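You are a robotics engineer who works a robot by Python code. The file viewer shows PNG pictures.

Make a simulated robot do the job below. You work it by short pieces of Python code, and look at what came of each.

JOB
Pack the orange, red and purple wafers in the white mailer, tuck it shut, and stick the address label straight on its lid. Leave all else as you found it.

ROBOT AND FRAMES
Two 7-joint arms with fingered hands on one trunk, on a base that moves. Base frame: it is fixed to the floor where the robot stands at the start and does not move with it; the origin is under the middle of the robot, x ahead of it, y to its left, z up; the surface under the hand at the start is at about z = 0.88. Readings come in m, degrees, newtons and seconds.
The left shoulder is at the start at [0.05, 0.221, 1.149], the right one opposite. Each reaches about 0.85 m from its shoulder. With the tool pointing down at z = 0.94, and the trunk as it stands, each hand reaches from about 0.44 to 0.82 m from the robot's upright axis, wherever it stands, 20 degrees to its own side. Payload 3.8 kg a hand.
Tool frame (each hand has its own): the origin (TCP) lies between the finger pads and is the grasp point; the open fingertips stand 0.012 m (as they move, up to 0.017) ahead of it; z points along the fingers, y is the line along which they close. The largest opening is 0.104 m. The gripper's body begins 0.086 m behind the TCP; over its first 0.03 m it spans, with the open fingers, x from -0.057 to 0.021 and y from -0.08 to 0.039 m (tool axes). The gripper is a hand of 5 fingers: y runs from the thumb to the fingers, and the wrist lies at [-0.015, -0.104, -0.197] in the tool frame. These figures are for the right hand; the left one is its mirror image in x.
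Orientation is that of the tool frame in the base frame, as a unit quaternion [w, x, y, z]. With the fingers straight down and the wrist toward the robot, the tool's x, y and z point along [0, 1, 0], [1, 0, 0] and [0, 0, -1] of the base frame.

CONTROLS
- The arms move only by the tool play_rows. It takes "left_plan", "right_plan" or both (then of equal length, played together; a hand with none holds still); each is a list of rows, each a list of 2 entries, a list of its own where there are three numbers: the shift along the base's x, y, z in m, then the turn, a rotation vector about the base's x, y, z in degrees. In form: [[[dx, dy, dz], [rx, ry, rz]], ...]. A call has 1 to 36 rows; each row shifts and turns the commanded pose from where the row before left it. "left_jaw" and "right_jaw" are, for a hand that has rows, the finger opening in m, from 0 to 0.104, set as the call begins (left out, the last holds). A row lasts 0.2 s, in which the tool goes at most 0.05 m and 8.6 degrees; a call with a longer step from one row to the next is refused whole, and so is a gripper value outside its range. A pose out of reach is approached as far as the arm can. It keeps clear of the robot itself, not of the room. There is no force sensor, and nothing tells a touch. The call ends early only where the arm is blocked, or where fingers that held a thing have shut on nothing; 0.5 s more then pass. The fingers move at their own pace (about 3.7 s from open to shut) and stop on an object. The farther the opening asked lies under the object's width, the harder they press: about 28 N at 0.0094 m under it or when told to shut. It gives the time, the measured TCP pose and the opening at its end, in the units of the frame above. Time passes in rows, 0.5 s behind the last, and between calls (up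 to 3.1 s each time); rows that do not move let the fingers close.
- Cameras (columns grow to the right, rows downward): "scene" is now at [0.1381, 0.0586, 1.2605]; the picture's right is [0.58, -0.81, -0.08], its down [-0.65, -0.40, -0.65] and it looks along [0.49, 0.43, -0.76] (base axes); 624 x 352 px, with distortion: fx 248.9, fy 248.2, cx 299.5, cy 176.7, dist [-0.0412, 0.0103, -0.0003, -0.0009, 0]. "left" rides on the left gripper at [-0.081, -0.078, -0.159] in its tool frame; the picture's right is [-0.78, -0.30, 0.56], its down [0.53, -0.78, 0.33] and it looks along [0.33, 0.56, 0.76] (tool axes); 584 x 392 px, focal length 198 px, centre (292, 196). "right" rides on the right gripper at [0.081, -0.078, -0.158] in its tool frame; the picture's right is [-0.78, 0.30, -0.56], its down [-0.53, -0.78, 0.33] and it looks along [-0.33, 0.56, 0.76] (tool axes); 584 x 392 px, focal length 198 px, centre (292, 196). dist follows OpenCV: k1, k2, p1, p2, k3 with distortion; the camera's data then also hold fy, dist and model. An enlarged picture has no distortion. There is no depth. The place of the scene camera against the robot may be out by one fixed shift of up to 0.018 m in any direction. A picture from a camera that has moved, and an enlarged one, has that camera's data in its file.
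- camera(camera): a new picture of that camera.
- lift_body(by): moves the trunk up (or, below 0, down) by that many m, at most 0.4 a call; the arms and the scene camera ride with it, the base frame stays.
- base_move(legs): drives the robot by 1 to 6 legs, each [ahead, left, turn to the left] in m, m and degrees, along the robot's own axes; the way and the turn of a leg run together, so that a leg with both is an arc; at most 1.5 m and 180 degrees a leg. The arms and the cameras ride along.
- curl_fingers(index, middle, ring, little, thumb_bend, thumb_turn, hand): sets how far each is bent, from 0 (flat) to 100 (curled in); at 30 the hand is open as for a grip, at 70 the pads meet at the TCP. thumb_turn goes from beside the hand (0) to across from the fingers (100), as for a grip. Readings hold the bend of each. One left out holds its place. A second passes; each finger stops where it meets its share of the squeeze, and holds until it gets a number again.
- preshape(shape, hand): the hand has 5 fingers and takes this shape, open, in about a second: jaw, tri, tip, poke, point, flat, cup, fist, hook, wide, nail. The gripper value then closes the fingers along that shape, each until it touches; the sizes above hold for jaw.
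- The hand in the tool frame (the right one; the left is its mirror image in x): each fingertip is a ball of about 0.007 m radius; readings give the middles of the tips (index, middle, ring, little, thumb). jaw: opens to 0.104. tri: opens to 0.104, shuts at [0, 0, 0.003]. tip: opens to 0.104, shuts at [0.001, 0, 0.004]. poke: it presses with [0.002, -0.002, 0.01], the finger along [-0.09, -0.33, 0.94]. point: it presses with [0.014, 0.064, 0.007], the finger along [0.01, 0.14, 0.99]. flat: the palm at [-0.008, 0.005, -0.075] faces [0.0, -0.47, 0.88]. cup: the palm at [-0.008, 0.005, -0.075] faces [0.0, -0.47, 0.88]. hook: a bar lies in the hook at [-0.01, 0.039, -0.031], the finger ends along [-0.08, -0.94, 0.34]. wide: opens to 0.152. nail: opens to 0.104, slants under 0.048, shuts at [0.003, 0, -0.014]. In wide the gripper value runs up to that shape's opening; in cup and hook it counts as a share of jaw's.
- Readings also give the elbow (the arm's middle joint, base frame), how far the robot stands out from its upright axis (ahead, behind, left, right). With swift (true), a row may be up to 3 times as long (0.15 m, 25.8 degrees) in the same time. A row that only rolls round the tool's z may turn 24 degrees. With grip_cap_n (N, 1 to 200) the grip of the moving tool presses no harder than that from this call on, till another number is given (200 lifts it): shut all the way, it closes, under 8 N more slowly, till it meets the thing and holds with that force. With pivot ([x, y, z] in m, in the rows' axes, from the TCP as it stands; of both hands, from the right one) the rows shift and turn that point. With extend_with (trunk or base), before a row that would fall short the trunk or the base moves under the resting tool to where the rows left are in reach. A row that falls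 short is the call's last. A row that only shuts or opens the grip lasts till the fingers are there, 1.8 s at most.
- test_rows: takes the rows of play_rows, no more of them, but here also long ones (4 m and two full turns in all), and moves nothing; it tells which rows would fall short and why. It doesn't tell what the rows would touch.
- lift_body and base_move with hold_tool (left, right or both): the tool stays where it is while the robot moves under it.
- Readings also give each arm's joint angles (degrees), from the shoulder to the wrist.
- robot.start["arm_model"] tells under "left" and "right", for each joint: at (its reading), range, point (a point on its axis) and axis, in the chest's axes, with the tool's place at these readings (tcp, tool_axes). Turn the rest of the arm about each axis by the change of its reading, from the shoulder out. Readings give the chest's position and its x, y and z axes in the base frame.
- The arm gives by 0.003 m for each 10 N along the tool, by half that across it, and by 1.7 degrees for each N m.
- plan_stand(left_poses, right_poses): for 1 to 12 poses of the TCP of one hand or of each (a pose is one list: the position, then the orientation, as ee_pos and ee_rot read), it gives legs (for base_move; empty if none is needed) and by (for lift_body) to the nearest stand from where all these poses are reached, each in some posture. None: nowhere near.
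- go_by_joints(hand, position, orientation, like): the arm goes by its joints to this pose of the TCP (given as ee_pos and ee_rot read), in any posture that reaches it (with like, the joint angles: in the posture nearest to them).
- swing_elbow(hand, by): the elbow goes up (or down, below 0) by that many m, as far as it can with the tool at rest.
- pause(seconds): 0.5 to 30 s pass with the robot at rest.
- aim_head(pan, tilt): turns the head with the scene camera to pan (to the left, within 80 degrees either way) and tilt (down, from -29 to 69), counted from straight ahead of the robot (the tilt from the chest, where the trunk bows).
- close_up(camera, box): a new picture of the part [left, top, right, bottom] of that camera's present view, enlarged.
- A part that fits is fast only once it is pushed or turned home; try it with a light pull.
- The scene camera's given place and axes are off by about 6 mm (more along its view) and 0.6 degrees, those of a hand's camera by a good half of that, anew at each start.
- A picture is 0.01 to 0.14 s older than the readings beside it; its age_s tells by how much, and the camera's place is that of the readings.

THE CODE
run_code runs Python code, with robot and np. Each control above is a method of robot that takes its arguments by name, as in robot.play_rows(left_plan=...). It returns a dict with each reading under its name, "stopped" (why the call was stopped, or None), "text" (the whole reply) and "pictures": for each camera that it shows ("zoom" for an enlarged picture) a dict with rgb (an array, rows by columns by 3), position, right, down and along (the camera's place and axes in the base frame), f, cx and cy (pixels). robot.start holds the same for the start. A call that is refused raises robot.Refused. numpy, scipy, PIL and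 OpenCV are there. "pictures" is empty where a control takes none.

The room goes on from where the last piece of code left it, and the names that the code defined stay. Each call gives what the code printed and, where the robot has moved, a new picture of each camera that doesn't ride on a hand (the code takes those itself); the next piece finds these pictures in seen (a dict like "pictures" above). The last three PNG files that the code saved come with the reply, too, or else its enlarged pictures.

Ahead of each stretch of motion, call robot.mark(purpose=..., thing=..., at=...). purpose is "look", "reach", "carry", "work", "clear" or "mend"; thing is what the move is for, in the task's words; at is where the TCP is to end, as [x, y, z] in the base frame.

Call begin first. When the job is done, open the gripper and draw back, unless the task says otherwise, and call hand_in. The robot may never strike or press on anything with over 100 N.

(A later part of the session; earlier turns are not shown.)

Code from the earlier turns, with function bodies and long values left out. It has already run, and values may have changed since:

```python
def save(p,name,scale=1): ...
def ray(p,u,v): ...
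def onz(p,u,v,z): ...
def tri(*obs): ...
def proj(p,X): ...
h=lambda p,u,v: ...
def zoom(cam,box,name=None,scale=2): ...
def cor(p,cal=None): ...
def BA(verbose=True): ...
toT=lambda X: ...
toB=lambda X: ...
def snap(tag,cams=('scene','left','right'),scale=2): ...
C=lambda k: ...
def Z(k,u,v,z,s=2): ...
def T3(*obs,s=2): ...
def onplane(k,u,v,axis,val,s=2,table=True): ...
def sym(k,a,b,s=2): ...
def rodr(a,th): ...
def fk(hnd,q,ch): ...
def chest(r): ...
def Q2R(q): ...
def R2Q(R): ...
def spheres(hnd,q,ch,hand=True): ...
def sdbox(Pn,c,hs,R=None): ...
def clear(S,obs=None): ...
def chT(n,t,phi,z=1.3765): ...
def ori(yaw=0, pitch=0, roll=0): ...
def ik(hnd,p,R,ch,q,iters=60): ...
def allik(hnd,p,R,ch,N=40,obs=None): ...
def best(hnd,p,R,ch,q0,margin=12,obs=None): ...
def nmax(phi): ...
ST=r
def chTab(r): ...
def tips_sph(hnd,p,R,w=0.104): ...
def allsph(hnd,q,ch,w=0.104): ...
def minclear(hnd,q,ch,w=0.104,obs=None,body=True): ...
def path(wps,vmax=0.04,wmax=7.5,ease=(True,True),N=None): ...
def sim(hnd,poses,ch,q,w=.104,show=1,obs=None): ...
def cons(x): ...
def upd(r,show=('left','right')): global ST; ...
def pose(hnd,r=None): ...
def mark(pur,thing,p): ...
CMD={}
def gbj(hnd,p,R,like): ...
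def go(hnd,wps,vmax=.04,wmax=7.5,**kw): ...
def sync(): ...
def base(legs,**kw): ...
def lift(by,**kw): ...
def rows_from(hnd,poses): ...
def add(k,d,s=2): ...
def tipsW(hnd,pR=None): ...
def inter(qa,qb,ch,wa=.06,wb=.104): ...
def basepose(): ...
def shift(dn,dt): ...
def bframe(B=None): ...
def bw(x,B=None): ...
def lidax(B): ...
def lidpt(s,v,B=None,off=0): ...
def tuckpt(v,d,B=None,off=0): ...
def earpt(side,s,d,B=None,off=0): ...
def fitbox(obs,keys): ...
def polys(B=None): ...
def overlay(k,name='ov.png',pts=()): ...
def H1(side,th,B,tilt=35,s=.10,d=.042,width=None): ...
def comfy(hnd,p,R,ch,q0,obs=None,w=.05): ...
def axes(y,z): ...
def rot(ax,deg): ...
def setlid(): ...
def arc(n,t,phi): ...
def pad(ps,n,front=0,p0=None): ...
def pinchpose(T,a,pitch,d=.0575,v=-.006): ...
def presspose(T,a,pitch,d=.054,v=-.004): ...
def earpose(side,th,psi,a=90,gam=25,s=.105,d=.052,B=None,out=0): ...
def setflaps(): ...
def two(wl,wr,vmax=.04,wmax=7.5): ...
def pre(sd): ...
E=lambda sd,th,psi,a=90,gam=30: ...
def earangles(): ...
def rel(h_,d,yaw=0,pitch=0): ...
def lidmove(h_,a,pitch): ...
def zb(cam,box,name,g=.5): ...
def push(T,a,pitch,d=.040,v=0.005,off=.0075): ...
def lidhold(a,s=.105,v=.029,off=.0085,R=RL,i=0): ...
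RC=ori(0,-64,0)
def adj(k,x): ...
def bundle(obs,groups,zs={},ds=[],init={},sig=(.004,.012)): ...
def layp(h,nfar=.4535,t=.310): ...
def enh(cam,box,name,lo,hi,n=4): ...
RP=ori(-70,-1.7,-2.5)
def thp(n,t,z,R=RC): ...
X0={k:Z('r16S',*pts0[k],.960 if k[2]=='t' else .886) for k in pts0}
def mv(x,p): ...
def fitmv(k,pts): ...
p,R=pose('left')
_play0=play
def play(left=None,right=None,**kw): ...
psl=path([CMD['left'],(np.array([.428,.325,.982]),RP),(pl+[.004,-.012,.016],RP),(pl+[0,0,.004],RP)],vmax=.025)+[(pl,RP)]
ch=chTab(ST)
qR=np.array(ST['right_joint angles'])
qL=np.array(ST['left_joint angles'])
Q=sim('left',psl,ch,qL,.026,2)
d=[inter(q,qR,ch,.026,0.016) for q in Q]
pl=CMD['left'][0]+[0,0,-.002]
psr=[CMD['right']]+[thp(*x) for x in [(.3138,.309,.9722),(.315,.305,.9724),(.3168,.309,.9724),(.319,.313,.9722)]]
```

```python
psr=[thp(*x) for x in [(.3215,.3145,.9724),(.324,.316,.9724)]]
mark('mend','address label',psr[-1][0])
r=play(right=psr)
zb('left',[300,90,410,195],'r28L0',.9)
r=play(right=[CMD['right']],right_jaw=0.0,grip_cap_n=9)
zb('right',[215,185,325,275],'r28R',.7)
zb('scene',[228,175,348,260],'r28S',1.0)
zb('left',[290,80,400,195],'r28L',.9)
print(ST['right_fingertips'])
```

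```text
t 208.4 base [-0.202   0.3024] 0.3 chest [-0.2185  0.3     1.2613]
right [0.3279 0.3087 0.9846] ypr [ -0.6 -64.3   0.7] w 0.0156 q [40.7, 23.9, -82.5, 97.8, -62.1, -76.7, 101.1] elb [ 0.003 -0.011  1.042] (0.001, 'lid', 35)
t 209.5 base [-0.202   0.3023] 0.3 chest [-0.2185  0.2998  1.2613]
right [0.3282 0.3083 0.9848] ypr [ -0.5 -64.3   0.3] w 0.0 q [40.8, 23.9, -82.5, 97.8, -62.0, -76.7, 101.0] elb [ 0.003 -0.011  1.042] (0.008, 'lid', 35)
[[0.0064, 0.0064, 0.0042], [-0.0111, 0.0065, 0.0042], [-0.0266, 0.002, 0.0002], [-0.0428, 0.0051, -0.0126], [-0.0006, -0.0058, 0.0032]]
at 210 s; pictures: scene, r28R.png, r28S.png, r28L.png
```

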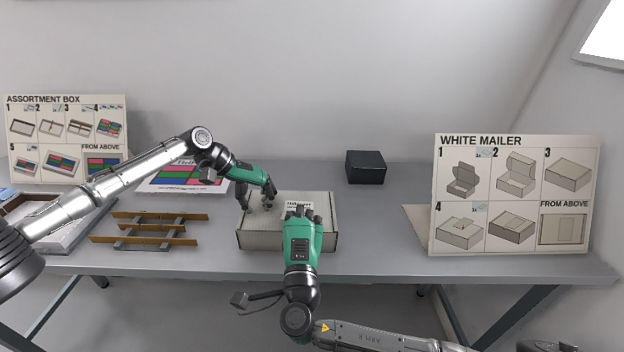

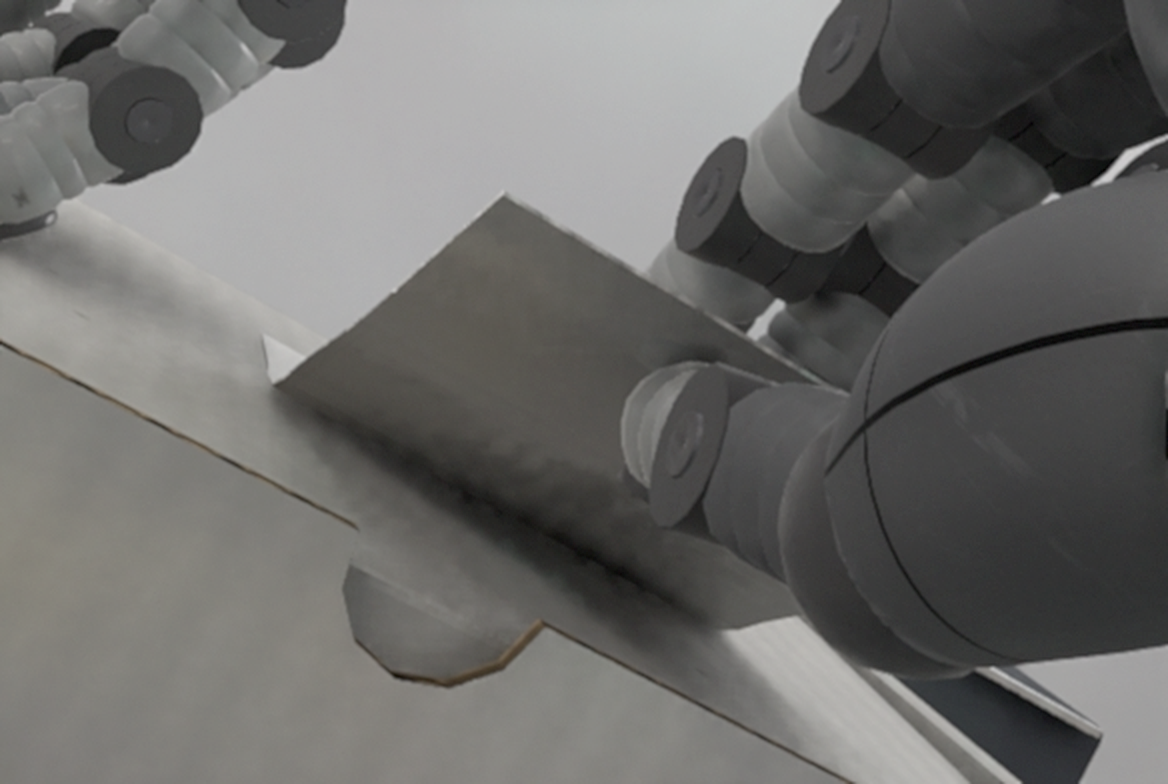

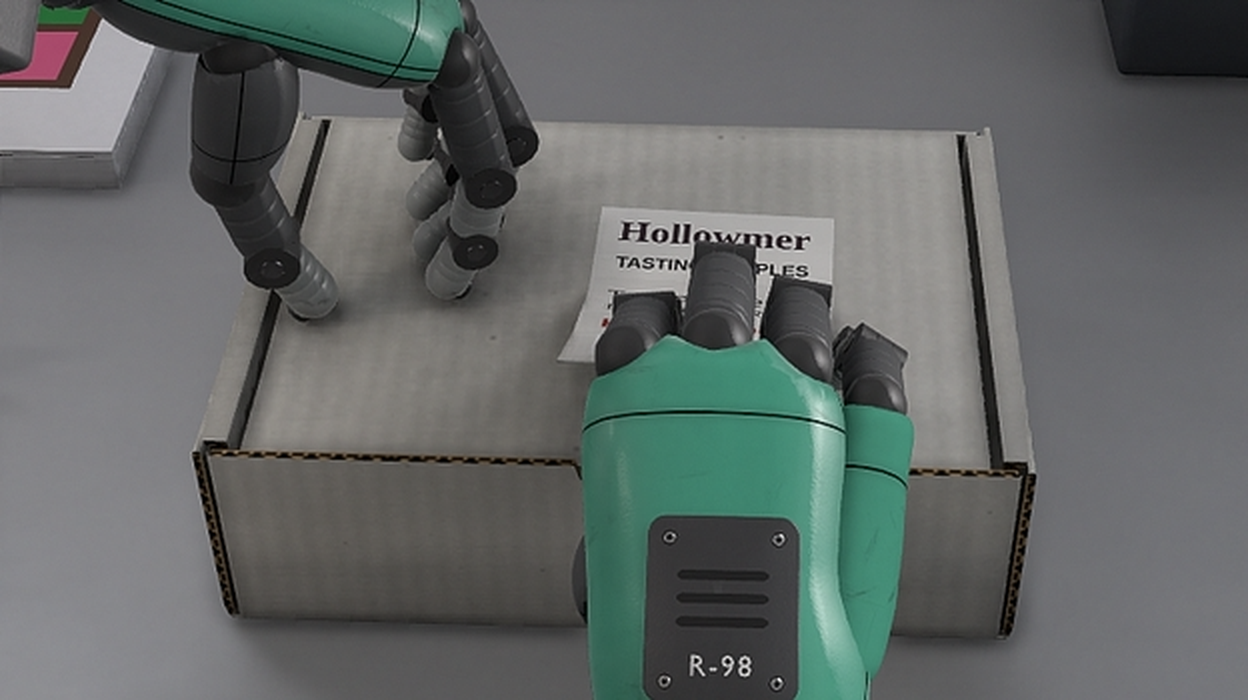

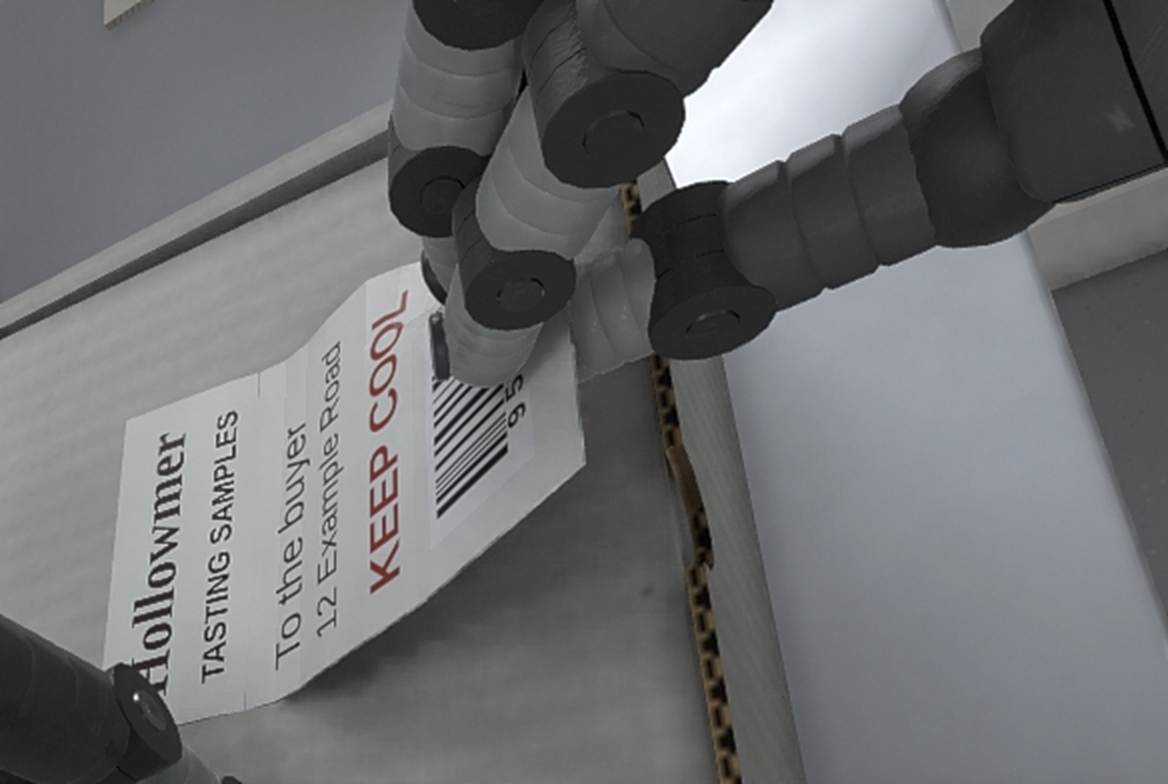

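```python
p0=CMD['right'][0].copy();print(p0)
psr=[(p0+[dn,0,dz],RC) for dn,dz in [(.002,.004),(.0048,.010),(.0078,.017),(.0105,.024),(.0125,.030)]]
mark('mend','address label',psr[-1][0])
r=play(right=psr)
zb('right',[190,180,330,310],'r29R',.7)
zb('scene',[228,175,348,260],'r29S',1.0)
zb('left',[275,65,400,195],'r29L',.9)
print(ST['right_fingertips'])
```

```text
[0.3291 0.309  0.9865]
t 211.0 base [-0.2021  0.3024] 0.3 chest [-0.2187  0.3     1.2613]
right [0.3387 0.31   1.0139] ypr [ -0.6 -64.3   0.7] w 0.0 q [42.5, 24.4, -79.8, 100.6, -58.9, -75.2, 97.2] elb [ 0.008 -0.013  1.052] (0.037, 'box', 36)
[[0.005, 0.0047, 0.0044], [-0.0114, 0.005, 0.0037], [-0.0273, -0.0003, -0.0006], [-0.0435, 0.0013, -0.0127], [-0.0006, -0.0058, 0.0032]]
at 211 s; pictures: scene, r29R.png, r29S.png, r29L.png
```

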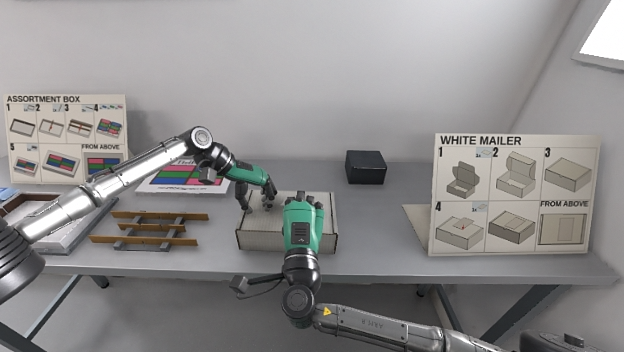

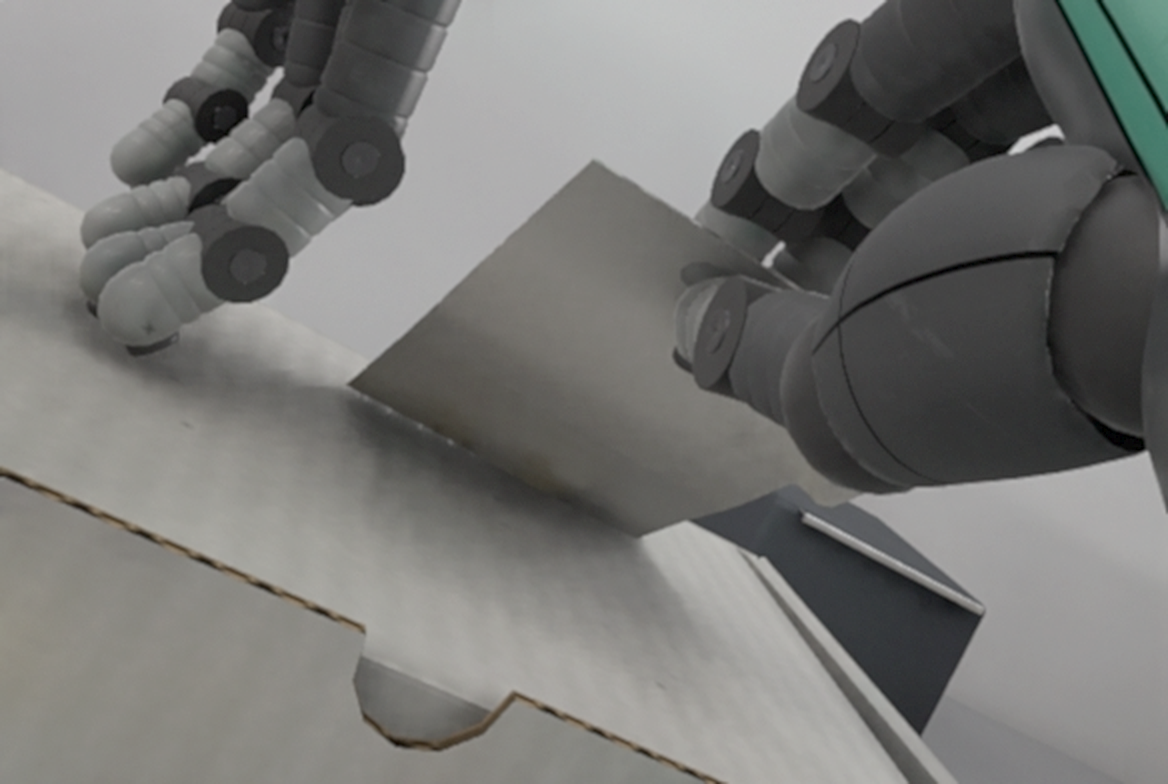

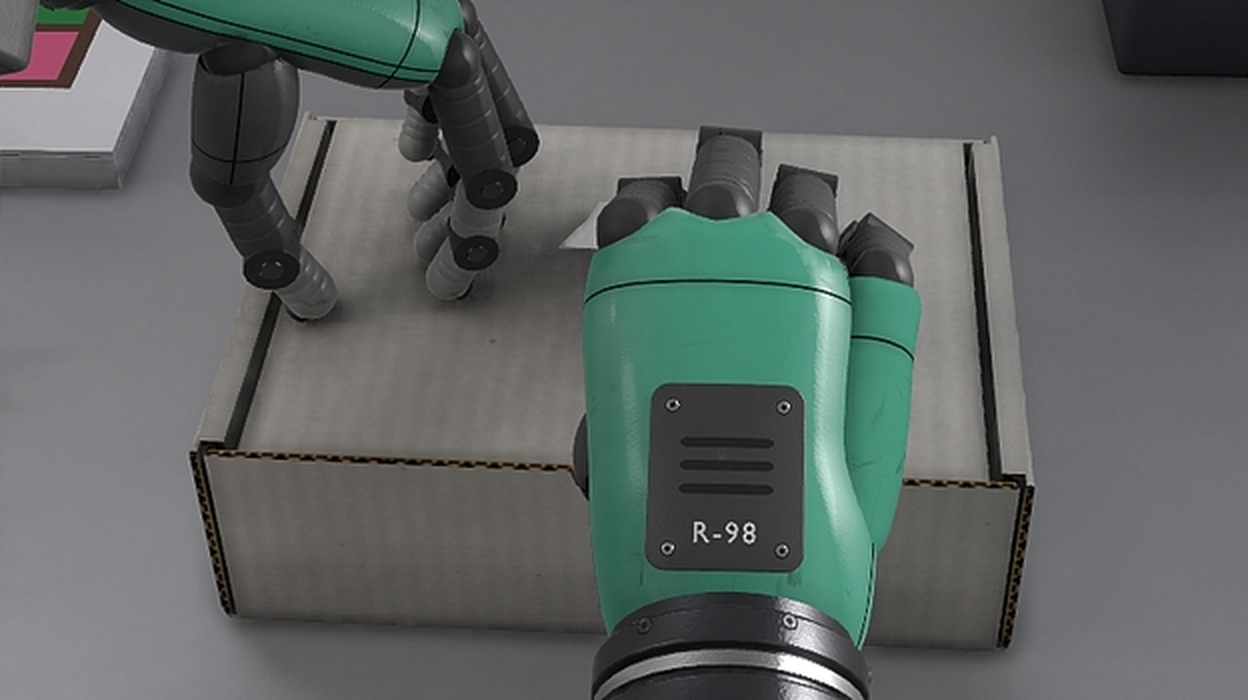

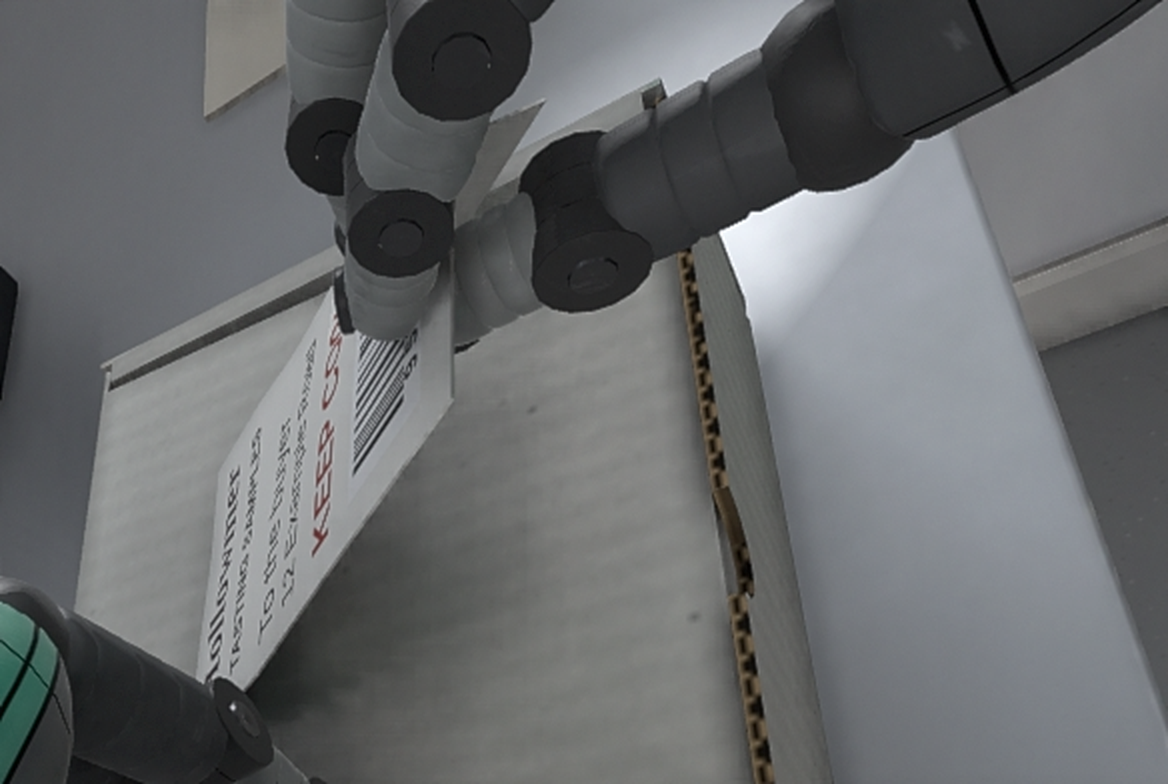

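```python
x=fitmv('r29S',dict(FLt=(190,453),FRt=(1034,487),BLt=(309,114),BRt=(997,137),FLb=(232,614),FRb=(1008,646)))
Bc={k:mv(x,X0[k]) for k in X0};print({k:v.round(4) for k,v in Bc.items()})
obs=dict(FL=[('r29S',558,247),('r29L',453,400),('r29R',595,160)],BR=[('r29L',218,471),('r29R',639,537)],BL=[('r29S',599,202),('r29R',347,385)],
 d2=[('r29S',492,341),('r29R',186,424)],lBR=[('r29S',963,144),('r29L',110,389),('r29R',740,551)],
 ldip=[('r29S',475,252),('r29L',241,717),('r29R',247,265)],lpip=[('r29S',491,189),('r29R',359,159)],rdip=[('r29R',735,173),('r29L',401,236)],rip=[('r29R',718,331),('r29L',594,272)],
 nL=[('r29L',732,595),('r29R',364,628)],nR=[('r29L',714,486),('r29R',514,692)],oBR=[('r29S',997,137),('r29L',101,366),('r29R',764,557)],
 d5=[('r29L',532,409),('r29R',659,685)])
X,cs=bundle(obs,{'L':['r29L'],'R':['r29R']},zs={k:.960 for k in ['lBR','nL','nR','oBR']})
a=X['BL']-X['FL'];b=X['BL']-X['BR'];c=Bc['BLt']-Bc['BRt'];c2=Bc['FLt']-Bc['FRt'];c3=Bc['BLt']+Bc['BRt']-Bc['FLt']-Bc['FRt']
print(np.degrees([np.arctan2(a[1],a[0]),-np.arctan2(b[0],b[1]),-np.arctan2(c[0],c[1]),-np.arctan2(c2[0],c2[1]),np.arctan2(c3[1],c3[0])]),np.linalg.norm(a),np.linalg.norm(b))
cL=adj('r29L',cs['L'])
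for u,v,z in [(218,471,.9588),(195,680,.9588),(195,680,.9605),(195,680,.962)]:print(toT(onz(cL,u/2,v/2,z)).round(4))
```

```text
[ 0.0028 -0.0008 -0.7381 -0.2478] [-0.4 -1.5 -1.2  0.9 -0.6 -1.2 -0.3 -1.5  0.5  1.4  2.1  0.7]
{'FLt': array([0.3209, 0.456 , 0.9593]), 'FRt': array([0.3134, 0.2173, 0.9593]), 'BLt': array([0.4756, 0.4501, 0.96  ]), 'BRt': array([0.4698, 0.2126, 0.96  ]), 'FLb': array([0.3221, 0.4536, 0.8854]), 'FRb': array([0.3162, 0.2165, 0.8853])}
rms 5.36 max 44.8
[[-0.0105  0.0047  0.0032 -0.006   0.0061  0.0111]
 [ 0.0027  0.0009  0.0034 -0.003  -0.0006  0.0028]]
FL [0.334  0.35   1.0257]
BR [0.4254 0.2708 0.9598]
BL [0.4309 0.3465 0.9604]
d2 [0.3695 0.3755 0.9572]
lBR [0.4646 0.2242 0.9598]
ldip [0.3989 0.3793 0.9787]
lpip [0.3829 0.3743 1.0062]
rdip [0.3357 0.3288 1.0358]
rip [0.3164 0.3258 1.0139]
nL [0.3147 0.3483 0.96  ]
nR [0.3145 0.3259 0.96  ]
oBR [0.4694 0.2131 0.9599]
d5 [0.3469 0.2898 0.9576]
[-2.1078 -4.1704 -1.3857 -1.7994 -1.9686] 0.1169059115071286 0.07583849062028088
[0.4261 0.2702 0.9588]
[0.4289 0.3284 0.9588]
[0.4275 0.3297 0.9605]
[0.4262 0.3309 0.962 ]
at 211 s; pictures: none, as the robot has not moved
```

```python
obs['ldip']=[('r29S',475,252),('r29R',247,265)];obs['lpip']=[('r29S',491,189),('r29R',359,159),('r29L',241,717)]
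obs['BL']=[('r29R',347,385)]
X,cs=bundle(obs,{'L':['r29L'],'R':['r29R']},zs={k:.960 for k in ['lBR','nL','nR','oBR']},ds=[('BL','FL',.1133),('BL','BR',.0758)],init={'BL':np.array([.428,.346,.961])})
a=X['BL']-X['FL'];b=X['BL']-X['BR']
print(np.degrees([np.arctan2(a[1],a[0]),-np.arctan2(b[0],b[1])]),np.linalg.norm(a),np.linalg.norm(b))
cL=adj('r29L',cs['L'])
for u,v,z in [(218,471,.9588),(195,680,.9588),(195,680,.9605),(195,680,.962)]:print(toT(onz(cL,u/2,v/2,z)).round(4))
print(CMD['right'][0])
```

```text
rms 0.38 max 1.6
[[-0.0066  0.0026  0.002   0.0027  0.0019  0.0018]
 [ 0.0052  0.0022  0.0038 -0.0043  0.0012 -0.0023]]
FL [0.3361 0.3499 1.0258]
BR [0.4262 0.2706 0.9601]
BL [0.429  0.3464 0.9611]
d2 [0.3685 0.3753 0.9582]
lBR [0.4646 0.2242 0.96  ]
ldip [0.3821 0.3802 0.9817]
lpip [0.3827 0.374  1.0065]
rdip [0.3375 0.3289 1.0357]
rip [0.3187 0.3258 1.0139]
nL [0.3177 0.3479 0.9598]
nR [0.3173 0.3256 0.9599]
oBR [0.4692 0.2131 0.9601]
d5 [0.349  0.2895 0.9576]
[-2.171  -2.0884] 0.11330798187802238 0.07585294675103864
[0.4273 0.2693 0.9588]
[0.4309 0.3265 0.9588]
[0.4295 0.3279 0.9605]
[0.4283 0.3291 0.962 ]
[0.3416 0.309  1.0165]
at 211 s; pictures: none, as the robot has not moved
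```

```python
p0=CMD['right'][0].copy();RD=ori(.9,-64,0)
psr=[(p0+[.004,0,.007],RC),(p0+[.012,.0007,.016],ori(.3,-64,0)),(p0+[.023,.0015,.018],ori(.7,-64,0)),(p0+[.030,.002,.013],RD),(p0+[.029,.002,.007],RD),(p0+[.0245,.002,0],RD)]
for h in (.049,.040,.033,.0285):
    psr.append((np.array([.4521-.003-np.sqrt(.1013**2-h*h),p0[1]+.002,.9585+h]),RD))
print([p.round(4) for p,R in psr])
ch=chTab(ST);qR=np.array(ST['right_joint angles']);qL=np.array(ST['left_joint angles'])
Q=sim('right',psr,ch,qR,0,0);d=[inter(qL,q,ch,.026,0.0) for q in Q];print(d);assert min(d)>.015
mark('mend','address label',psr[-1][0])
r=play(right=psr)
zb('right',[190,180,330,310],'r30R',.7)
zb('scene',[228,175,348,260],'r30S',1.0)
zb('left',[270,85,390,205],'r30L',.9)
```

```text
[array([0.3456, 0.309 , 1.0235]), array([0.3536, 0.3097, 1.0325]), array([0.3646, 0.3105, 1.0345]), array([0.3716, 0.311 , 1.0295]), array([0.3706, 0.311 , 1.0235]), array([0.3661, 0.311 , 1.0165]), array([0.3604, 0.311 , 1.0075]), array([0.356 , 0.311 , 0.9985]), array([0.3533, 0.311 , 0.9915]), array([0.3519, 0.311 , 0.987 ])]
[0.049, 0.049, 0.045, 0.041, 0.038, 0.036, 0.036, 0.037, 0.039, 0.04]
t 213.4 base [-0.202   0.3023] 0.3 chest [-0.2187  0.2999  1.2613]
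right [0.35   0.31   0.9857] ypr [  0.4 -64.2   0.7] w 0.0 q [41.9, 22.8, -80.9, 94.0, -61.7, -72.7, 102.8] elb [ 0.003 -0.007  1.045] (0.006, 'box', 36)
at 213 s; pictures: scene, r30R.png, r30S.png, r30L.png
```

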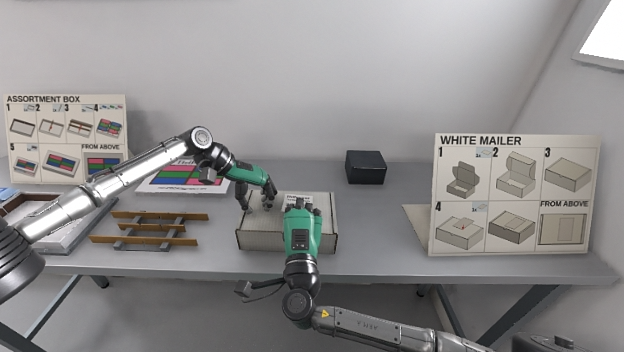

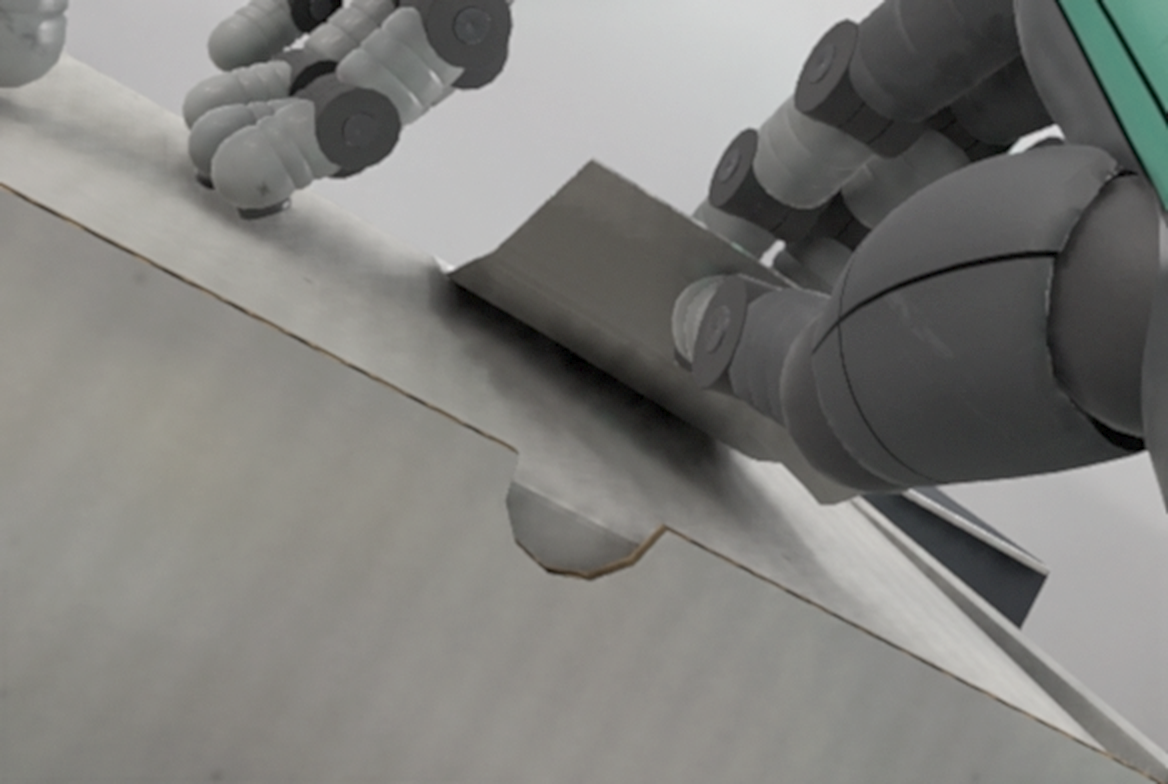

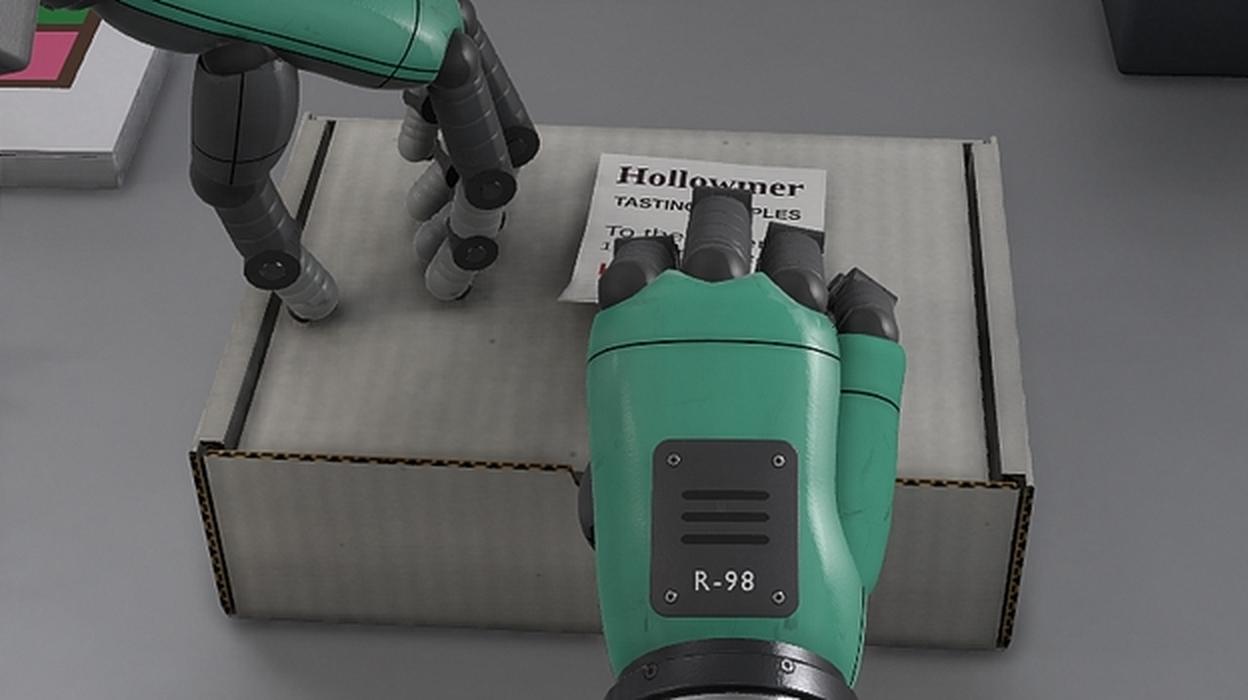

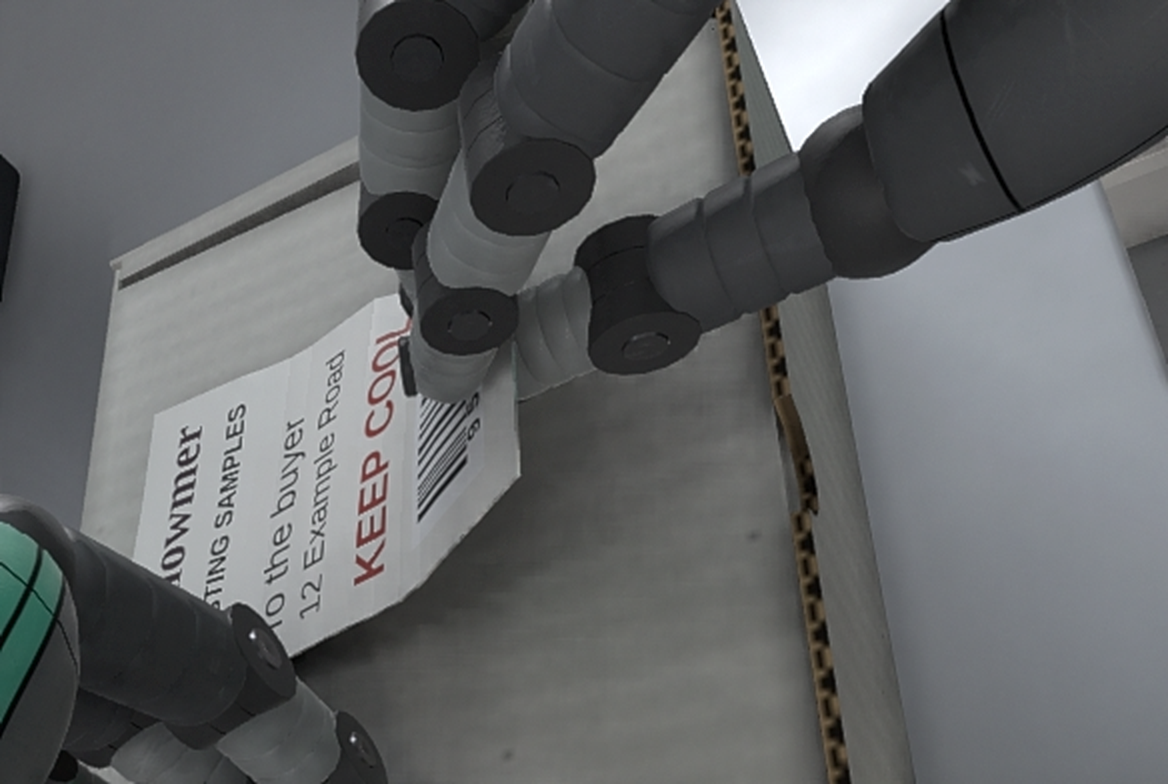

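```python
obs=dict(FL=[('r30S',557,300),('r30L',520,475),('r30R',593,160)],BR=[('r30L',155,413),('r30S',826,170)],BL=[('r30S',602,153),('r30R',434,257)],
 d2=[('r30S',492,341),('r30L',508,755),('r30R',309,281)],lBR=[('r30S',963,144),('r30L',119,289)],
 ldip=[('r30S',475,252),('r30L',362,750),('r30R',359,130)],lpip=[('r30S',491,189),('r30R',470,22),('r30L',262,650)],rdip=[('r30R',733,172),('r30L',470,324)],rip=[('r30R',717,329),('r30L',647,346)],
 nL=[('r30L',795,513),('r30R',518,451)],nR=[('r30L',777,396),('r30R',666,526)],oBR=[('r30S',997,137),('r30L',110,263)])
X,cs=bundle(obs,{'L':['r30L'],'R':['r30R']},zs={k:.960 for k in ['lBR','nL','nR','oBR']},ds=[('BL','BR',.0758)])
a=X['BL']-X['FL'];b=X['BL']-X['BR']
print(np.degrees([np.arctan2(a[1],a[0]),-np.arctan2(b[0],b[1])]),np.linalg.norm(a),np.linalg.norm(b))
cL=adj('r30L',cs['L'])
pp=[toT(onz(cL,u/2,v/2,z)) for u,v,z in [(155,413,.960),(134,555,.960),(290,358,.959),(117,295,.96),(83,535,.96)]];print(np.round(pp,4))
for i,j in [(0,1),(3,4)]:b=pp[j]-pp[i];print(-np.degrees(np.arctan2(b[0],b[1])))
a=pp[0]-pp[2];print(np.degrees(np.arctan2(a[1],a[0])))
zb('scene',[275,185,320,215],'r31S',1.0)
```

```text
rms 0.31 max 1.4
[[-0.0056  0.0018  0.001   0.0006  0.0027  0.0022]
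 [ 0.0048  0.0021  0.0036 -0.     -0.004  -0.0028]]
FL [0.3469 0.3519 0.996 ]
BR [0.448  0.2715 0.9614]
BL [0.453 0.347 0.963]
d2 [0.3681 0.3749 0.9586]
lBR [0.4645 0.2244 0.9602]
ldip [0.3816 0.3801 0.9818]
lpip [0.3824 0.3744 1.0067]
rdip [0.3487 0.3312 1.0058]
rip [0.3303 0.3277 0.9842]
nL [0.3181 0.3474 0.9599]
nR [0.3176 0.3253 0.96  ]
oBR [0.4691 0.2126 0.9598]
[-2.6196 -3.7555] 0.111192344349628 0.07572847519070557
[[0.4493 0.2699 0.96  ]
 [0.4519 0.3074 0.96  ]
 [0.4129 0.2706 0.959 ]
 [0.4652 0.2258 0.96  ]
 [0.4678 0.2964 0.96  ]]
-3.974486061850633
-2.159322809662561
-1.0144832773332948
at 213 s; pictures: r31S.png
```

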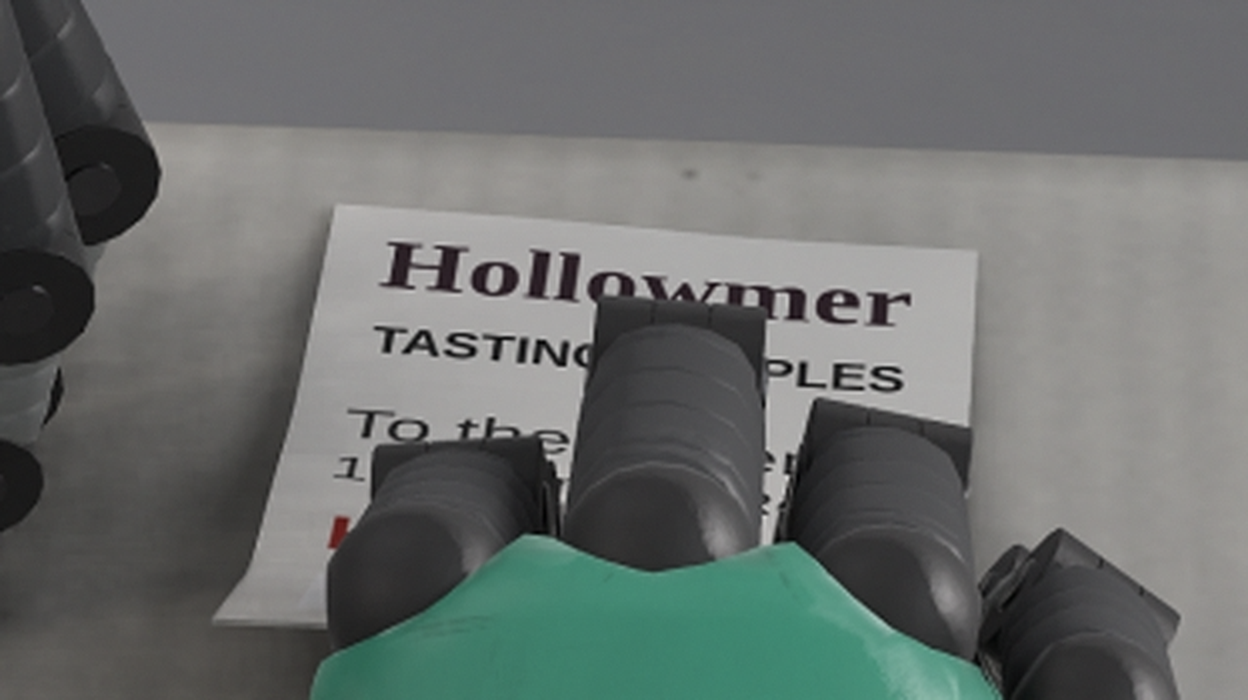

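```python
a=Z('r31S',978,251,.960)-Z('r31S',970,427,.959);print(np.degrees(np.arctan2(a[1],a[0])))
pP=np.array([.431,.305,.9660]);pl=CMD['left'][0].copy()
ps=path([CMD['left'],(pl+[.006,-.002,.014],RP),(np.array([.424,.362,.992]),RP),(pP+[0,.002,.018],RP)],vmax=.025)+[(pP+[0,0,dz],RP) for dz in (.010,.004,0)]
ch=chTab(ST);qR=np.array(ST['right_joint angles']);qL=np.array(ST['left_joint angles'])
Q=sim('left',ps,ch,qL,.026,1);d=[inter(q,qR,ch,.026,0.0) for q in Q];print(d);assert min(d)>.015
mark('work','address label',pP)
r=play(left=ps)
zb('right',[195,160,345,300],'r32R',.6)
zb('scene',[228,175,348,260],'r32S',1.0)
zb('left',[255,130,415,290],'r32L',.9)
print(ST['left_fingertips'])
```

```text
-3.227036578059166
0 [0.389 0.405 0.973] [ 70.  30. -66.  62.  97. -65. -48.] 0.0 (-0.0, 'lid', 35) [0.07 0.64 1.17]
1 [0.401 0.396 0.984] [ 72.  26. -66.  57.  97. -66. -49.] 0.0 (0.011, 'lid', 35) [0.08 0.63 1.18]
2 [0.416 0.378 0.99 ] [ 75.  21. -66.  50.  97. -67. -50.] 0.0 (0.017, 'lid', 35) [0.09 0.6  1.18]
3 [0.425 0.356 0.992] [ 76.  16. -67.  44.  97. -67. -51.] 0.0 (0.018, 'lid', 35) [0.1  0.58 1.19]
4 [0.43  0.332 0.99 ] [ 77.  11. -67.  39.  96. -66. -52.] 0.0 (0.016, 'lid', 35) [0.1  0.55 1.19]
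5 [0.431 0.315 0.986] [ 78.   8. -67.  35.  96. -65. -52.] 0.0 (0.013, 'lid', 35) [0.11 0.54 1.2 ]
6 [0.431 0.307 0.984] [ 78.   6. -67.  34.  96. -65. -52.] 0.0 (0.01, 'lid', 35) [0.11 0.53 1.2 ]
7 [0.431 0.305 0.976] [ 77.   6. -67.  32.  96. -64. -53.] 0.0 (0.002, 'lid', 35) [0.11 0.52 1.19]
8 [0.431 0.305 0.97 ] [ 77.   5. -67.  31.  96. -64. -54.] 0.0 (-0.004, 'lid', 35) [0.1  0.52 1.19]
9 [0.431 0.305 0.966] [ 77.   5. -67.  31.  96. -64. -55.] 0.0 (-0.008, 'lid', 35) [0.1  0.52 1.19]
[0.047, 0.052, 0.055, 0.055, 0.057, 0.053, 0.05, 0.047, 0.046, 0.045]
t 215.9 base [-0.202   0.3024] 0.3 chest [-0.2186  0.3001  1.2613]
left [0.429  0.3027 0.9681] ypr [-69.8  -1.6  -2.4] w 0.0264 q [75.8, 5.2, -65.5, 32.7, 93.5, -64.0, -53.1] elb [0.105 0.524 1.188] (-0.006, 'lid', 35)
[[-0.0053, 0.0202, 0.0041], [0.0108, 0.0205, 0.0037], [0.0272, 0.0209, 0.0], [0.0418, 0.0222, -0.0115], [-0.0002, -0.0222, 0.0031]]
at 216 s; pictures: scene, r32R.png, r32S.png, r32L.png
```

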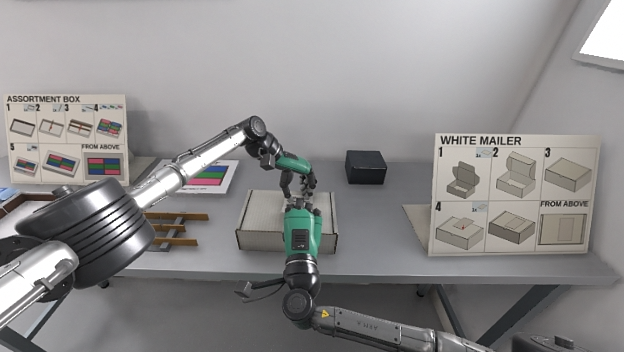

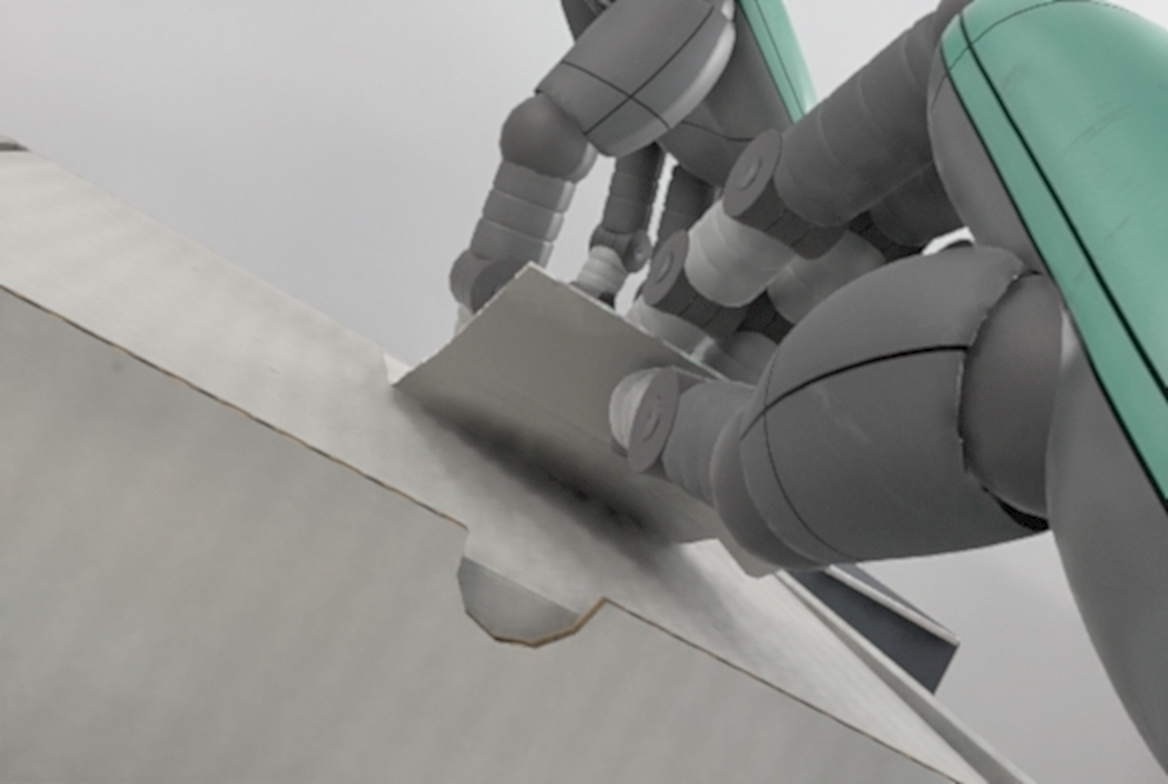

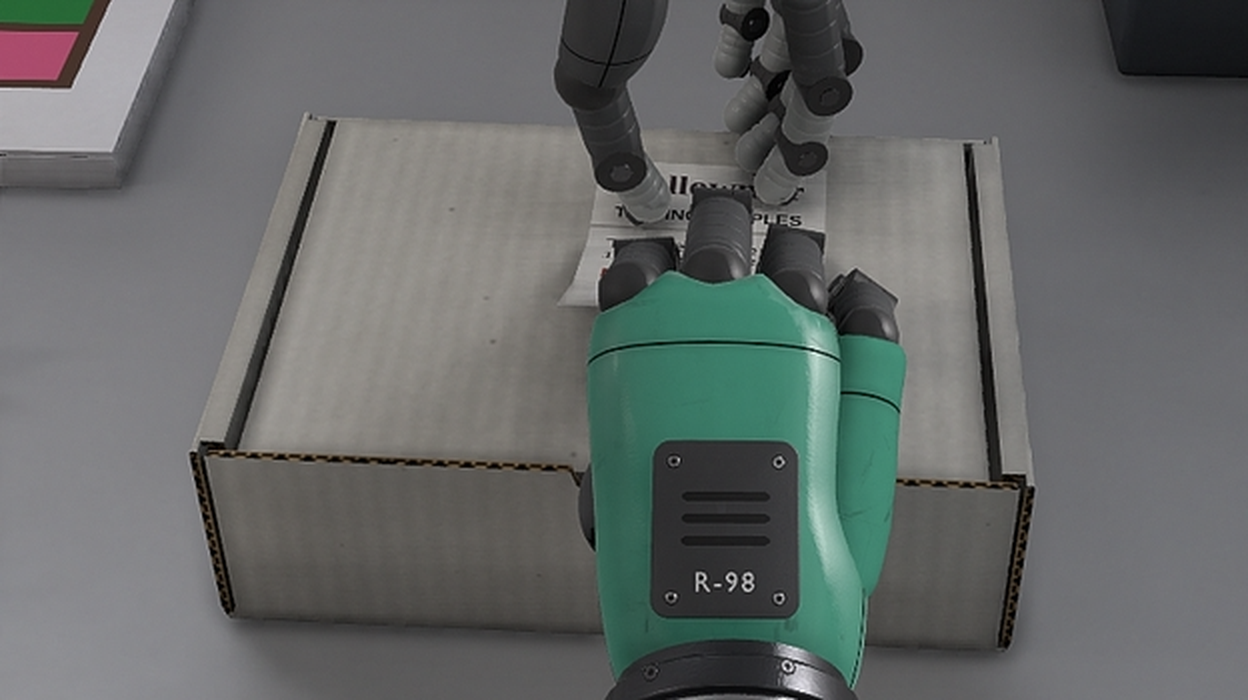

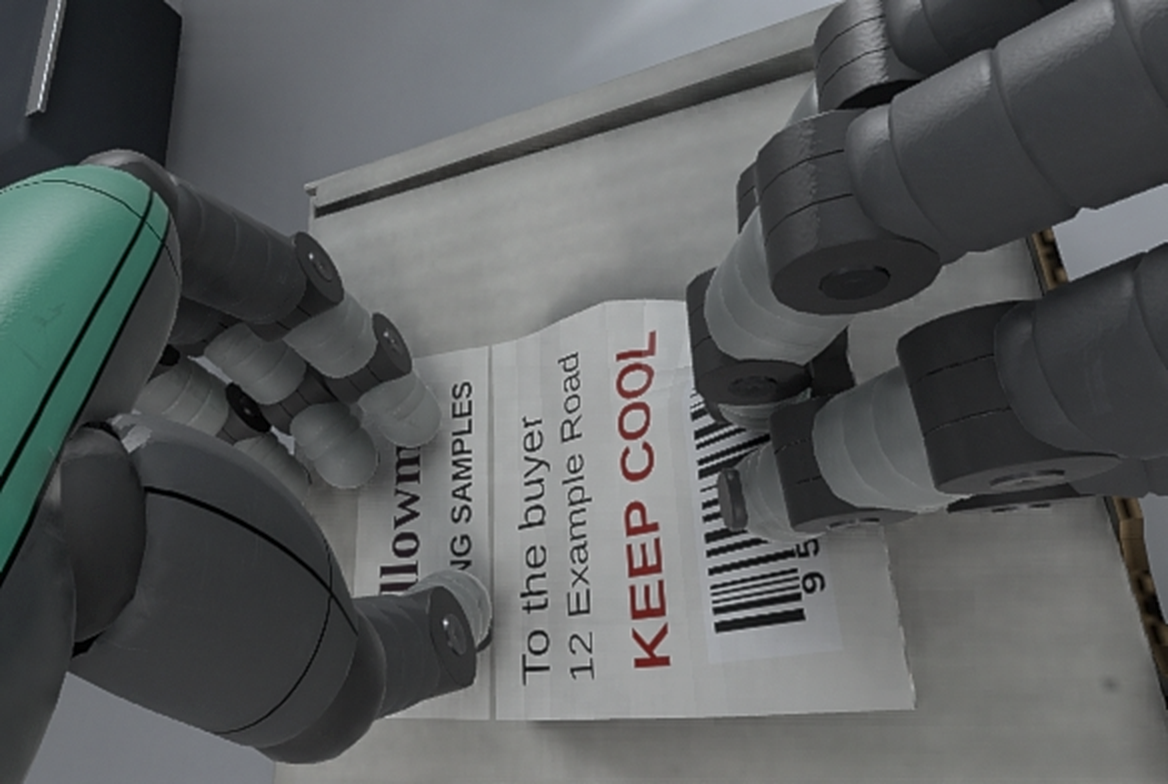

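```python
p0=CMD['right'][0].copy()
mark('clear','address label',p0+[-.085,-.06,.012])
r=play(right=[CMD['right']],right_jaw=.013)
zb('left',[255,130,415,290],'r33L0',.9)
r=play(right=[(p0+[-.003,-.002,0],RD),(p0+[-.007,-.005,0],RD)])
zb('right',[195,160,345,300],'r33R',.6)
zb('left',[255,130,415,290],'r33L',.9)
print(ST['right_fingertips'])
```

```text
t 217.4 base [-0.202   0.3024] 0.3 chest [-0.2186  0.3002  1.2613]
right [0.35   0.3102 0.9855] ypr [  0.6 -64.2   0.4] w 0.0149 q [41.9, 22.8, -80.9, 93.9, -61.7, -72.7, 102.8] elb [ 0.003 -0.007  1.045] (0.001, 'lid', 35)
t 218.3 base [-0.202   0.3023] 0.3 chest [-0.2185  0.2997  1.2613]
right [0.3428 0.3056 0.9871] ypr [  0.6 -64.2   0.4] w 0.0126 q [41.2, 24.2, -80.9, 96.1, -62.0, -73.3, 102.4] elb [ 0.002 -0.015  1.046] (0.004, 'lid', 35)
[[0.0065, 0.0137, 0.0032], [-0.0106, 0.0139, 0.004], [-0.0269, 0.0142, -0.0005], [-0.0426, 0.0158, -0.0114], [-0.0014, -0.0133, 0.0029]]
at 218 s; pictures: scene, r33L0.png, r33R.png, r33L.png
```

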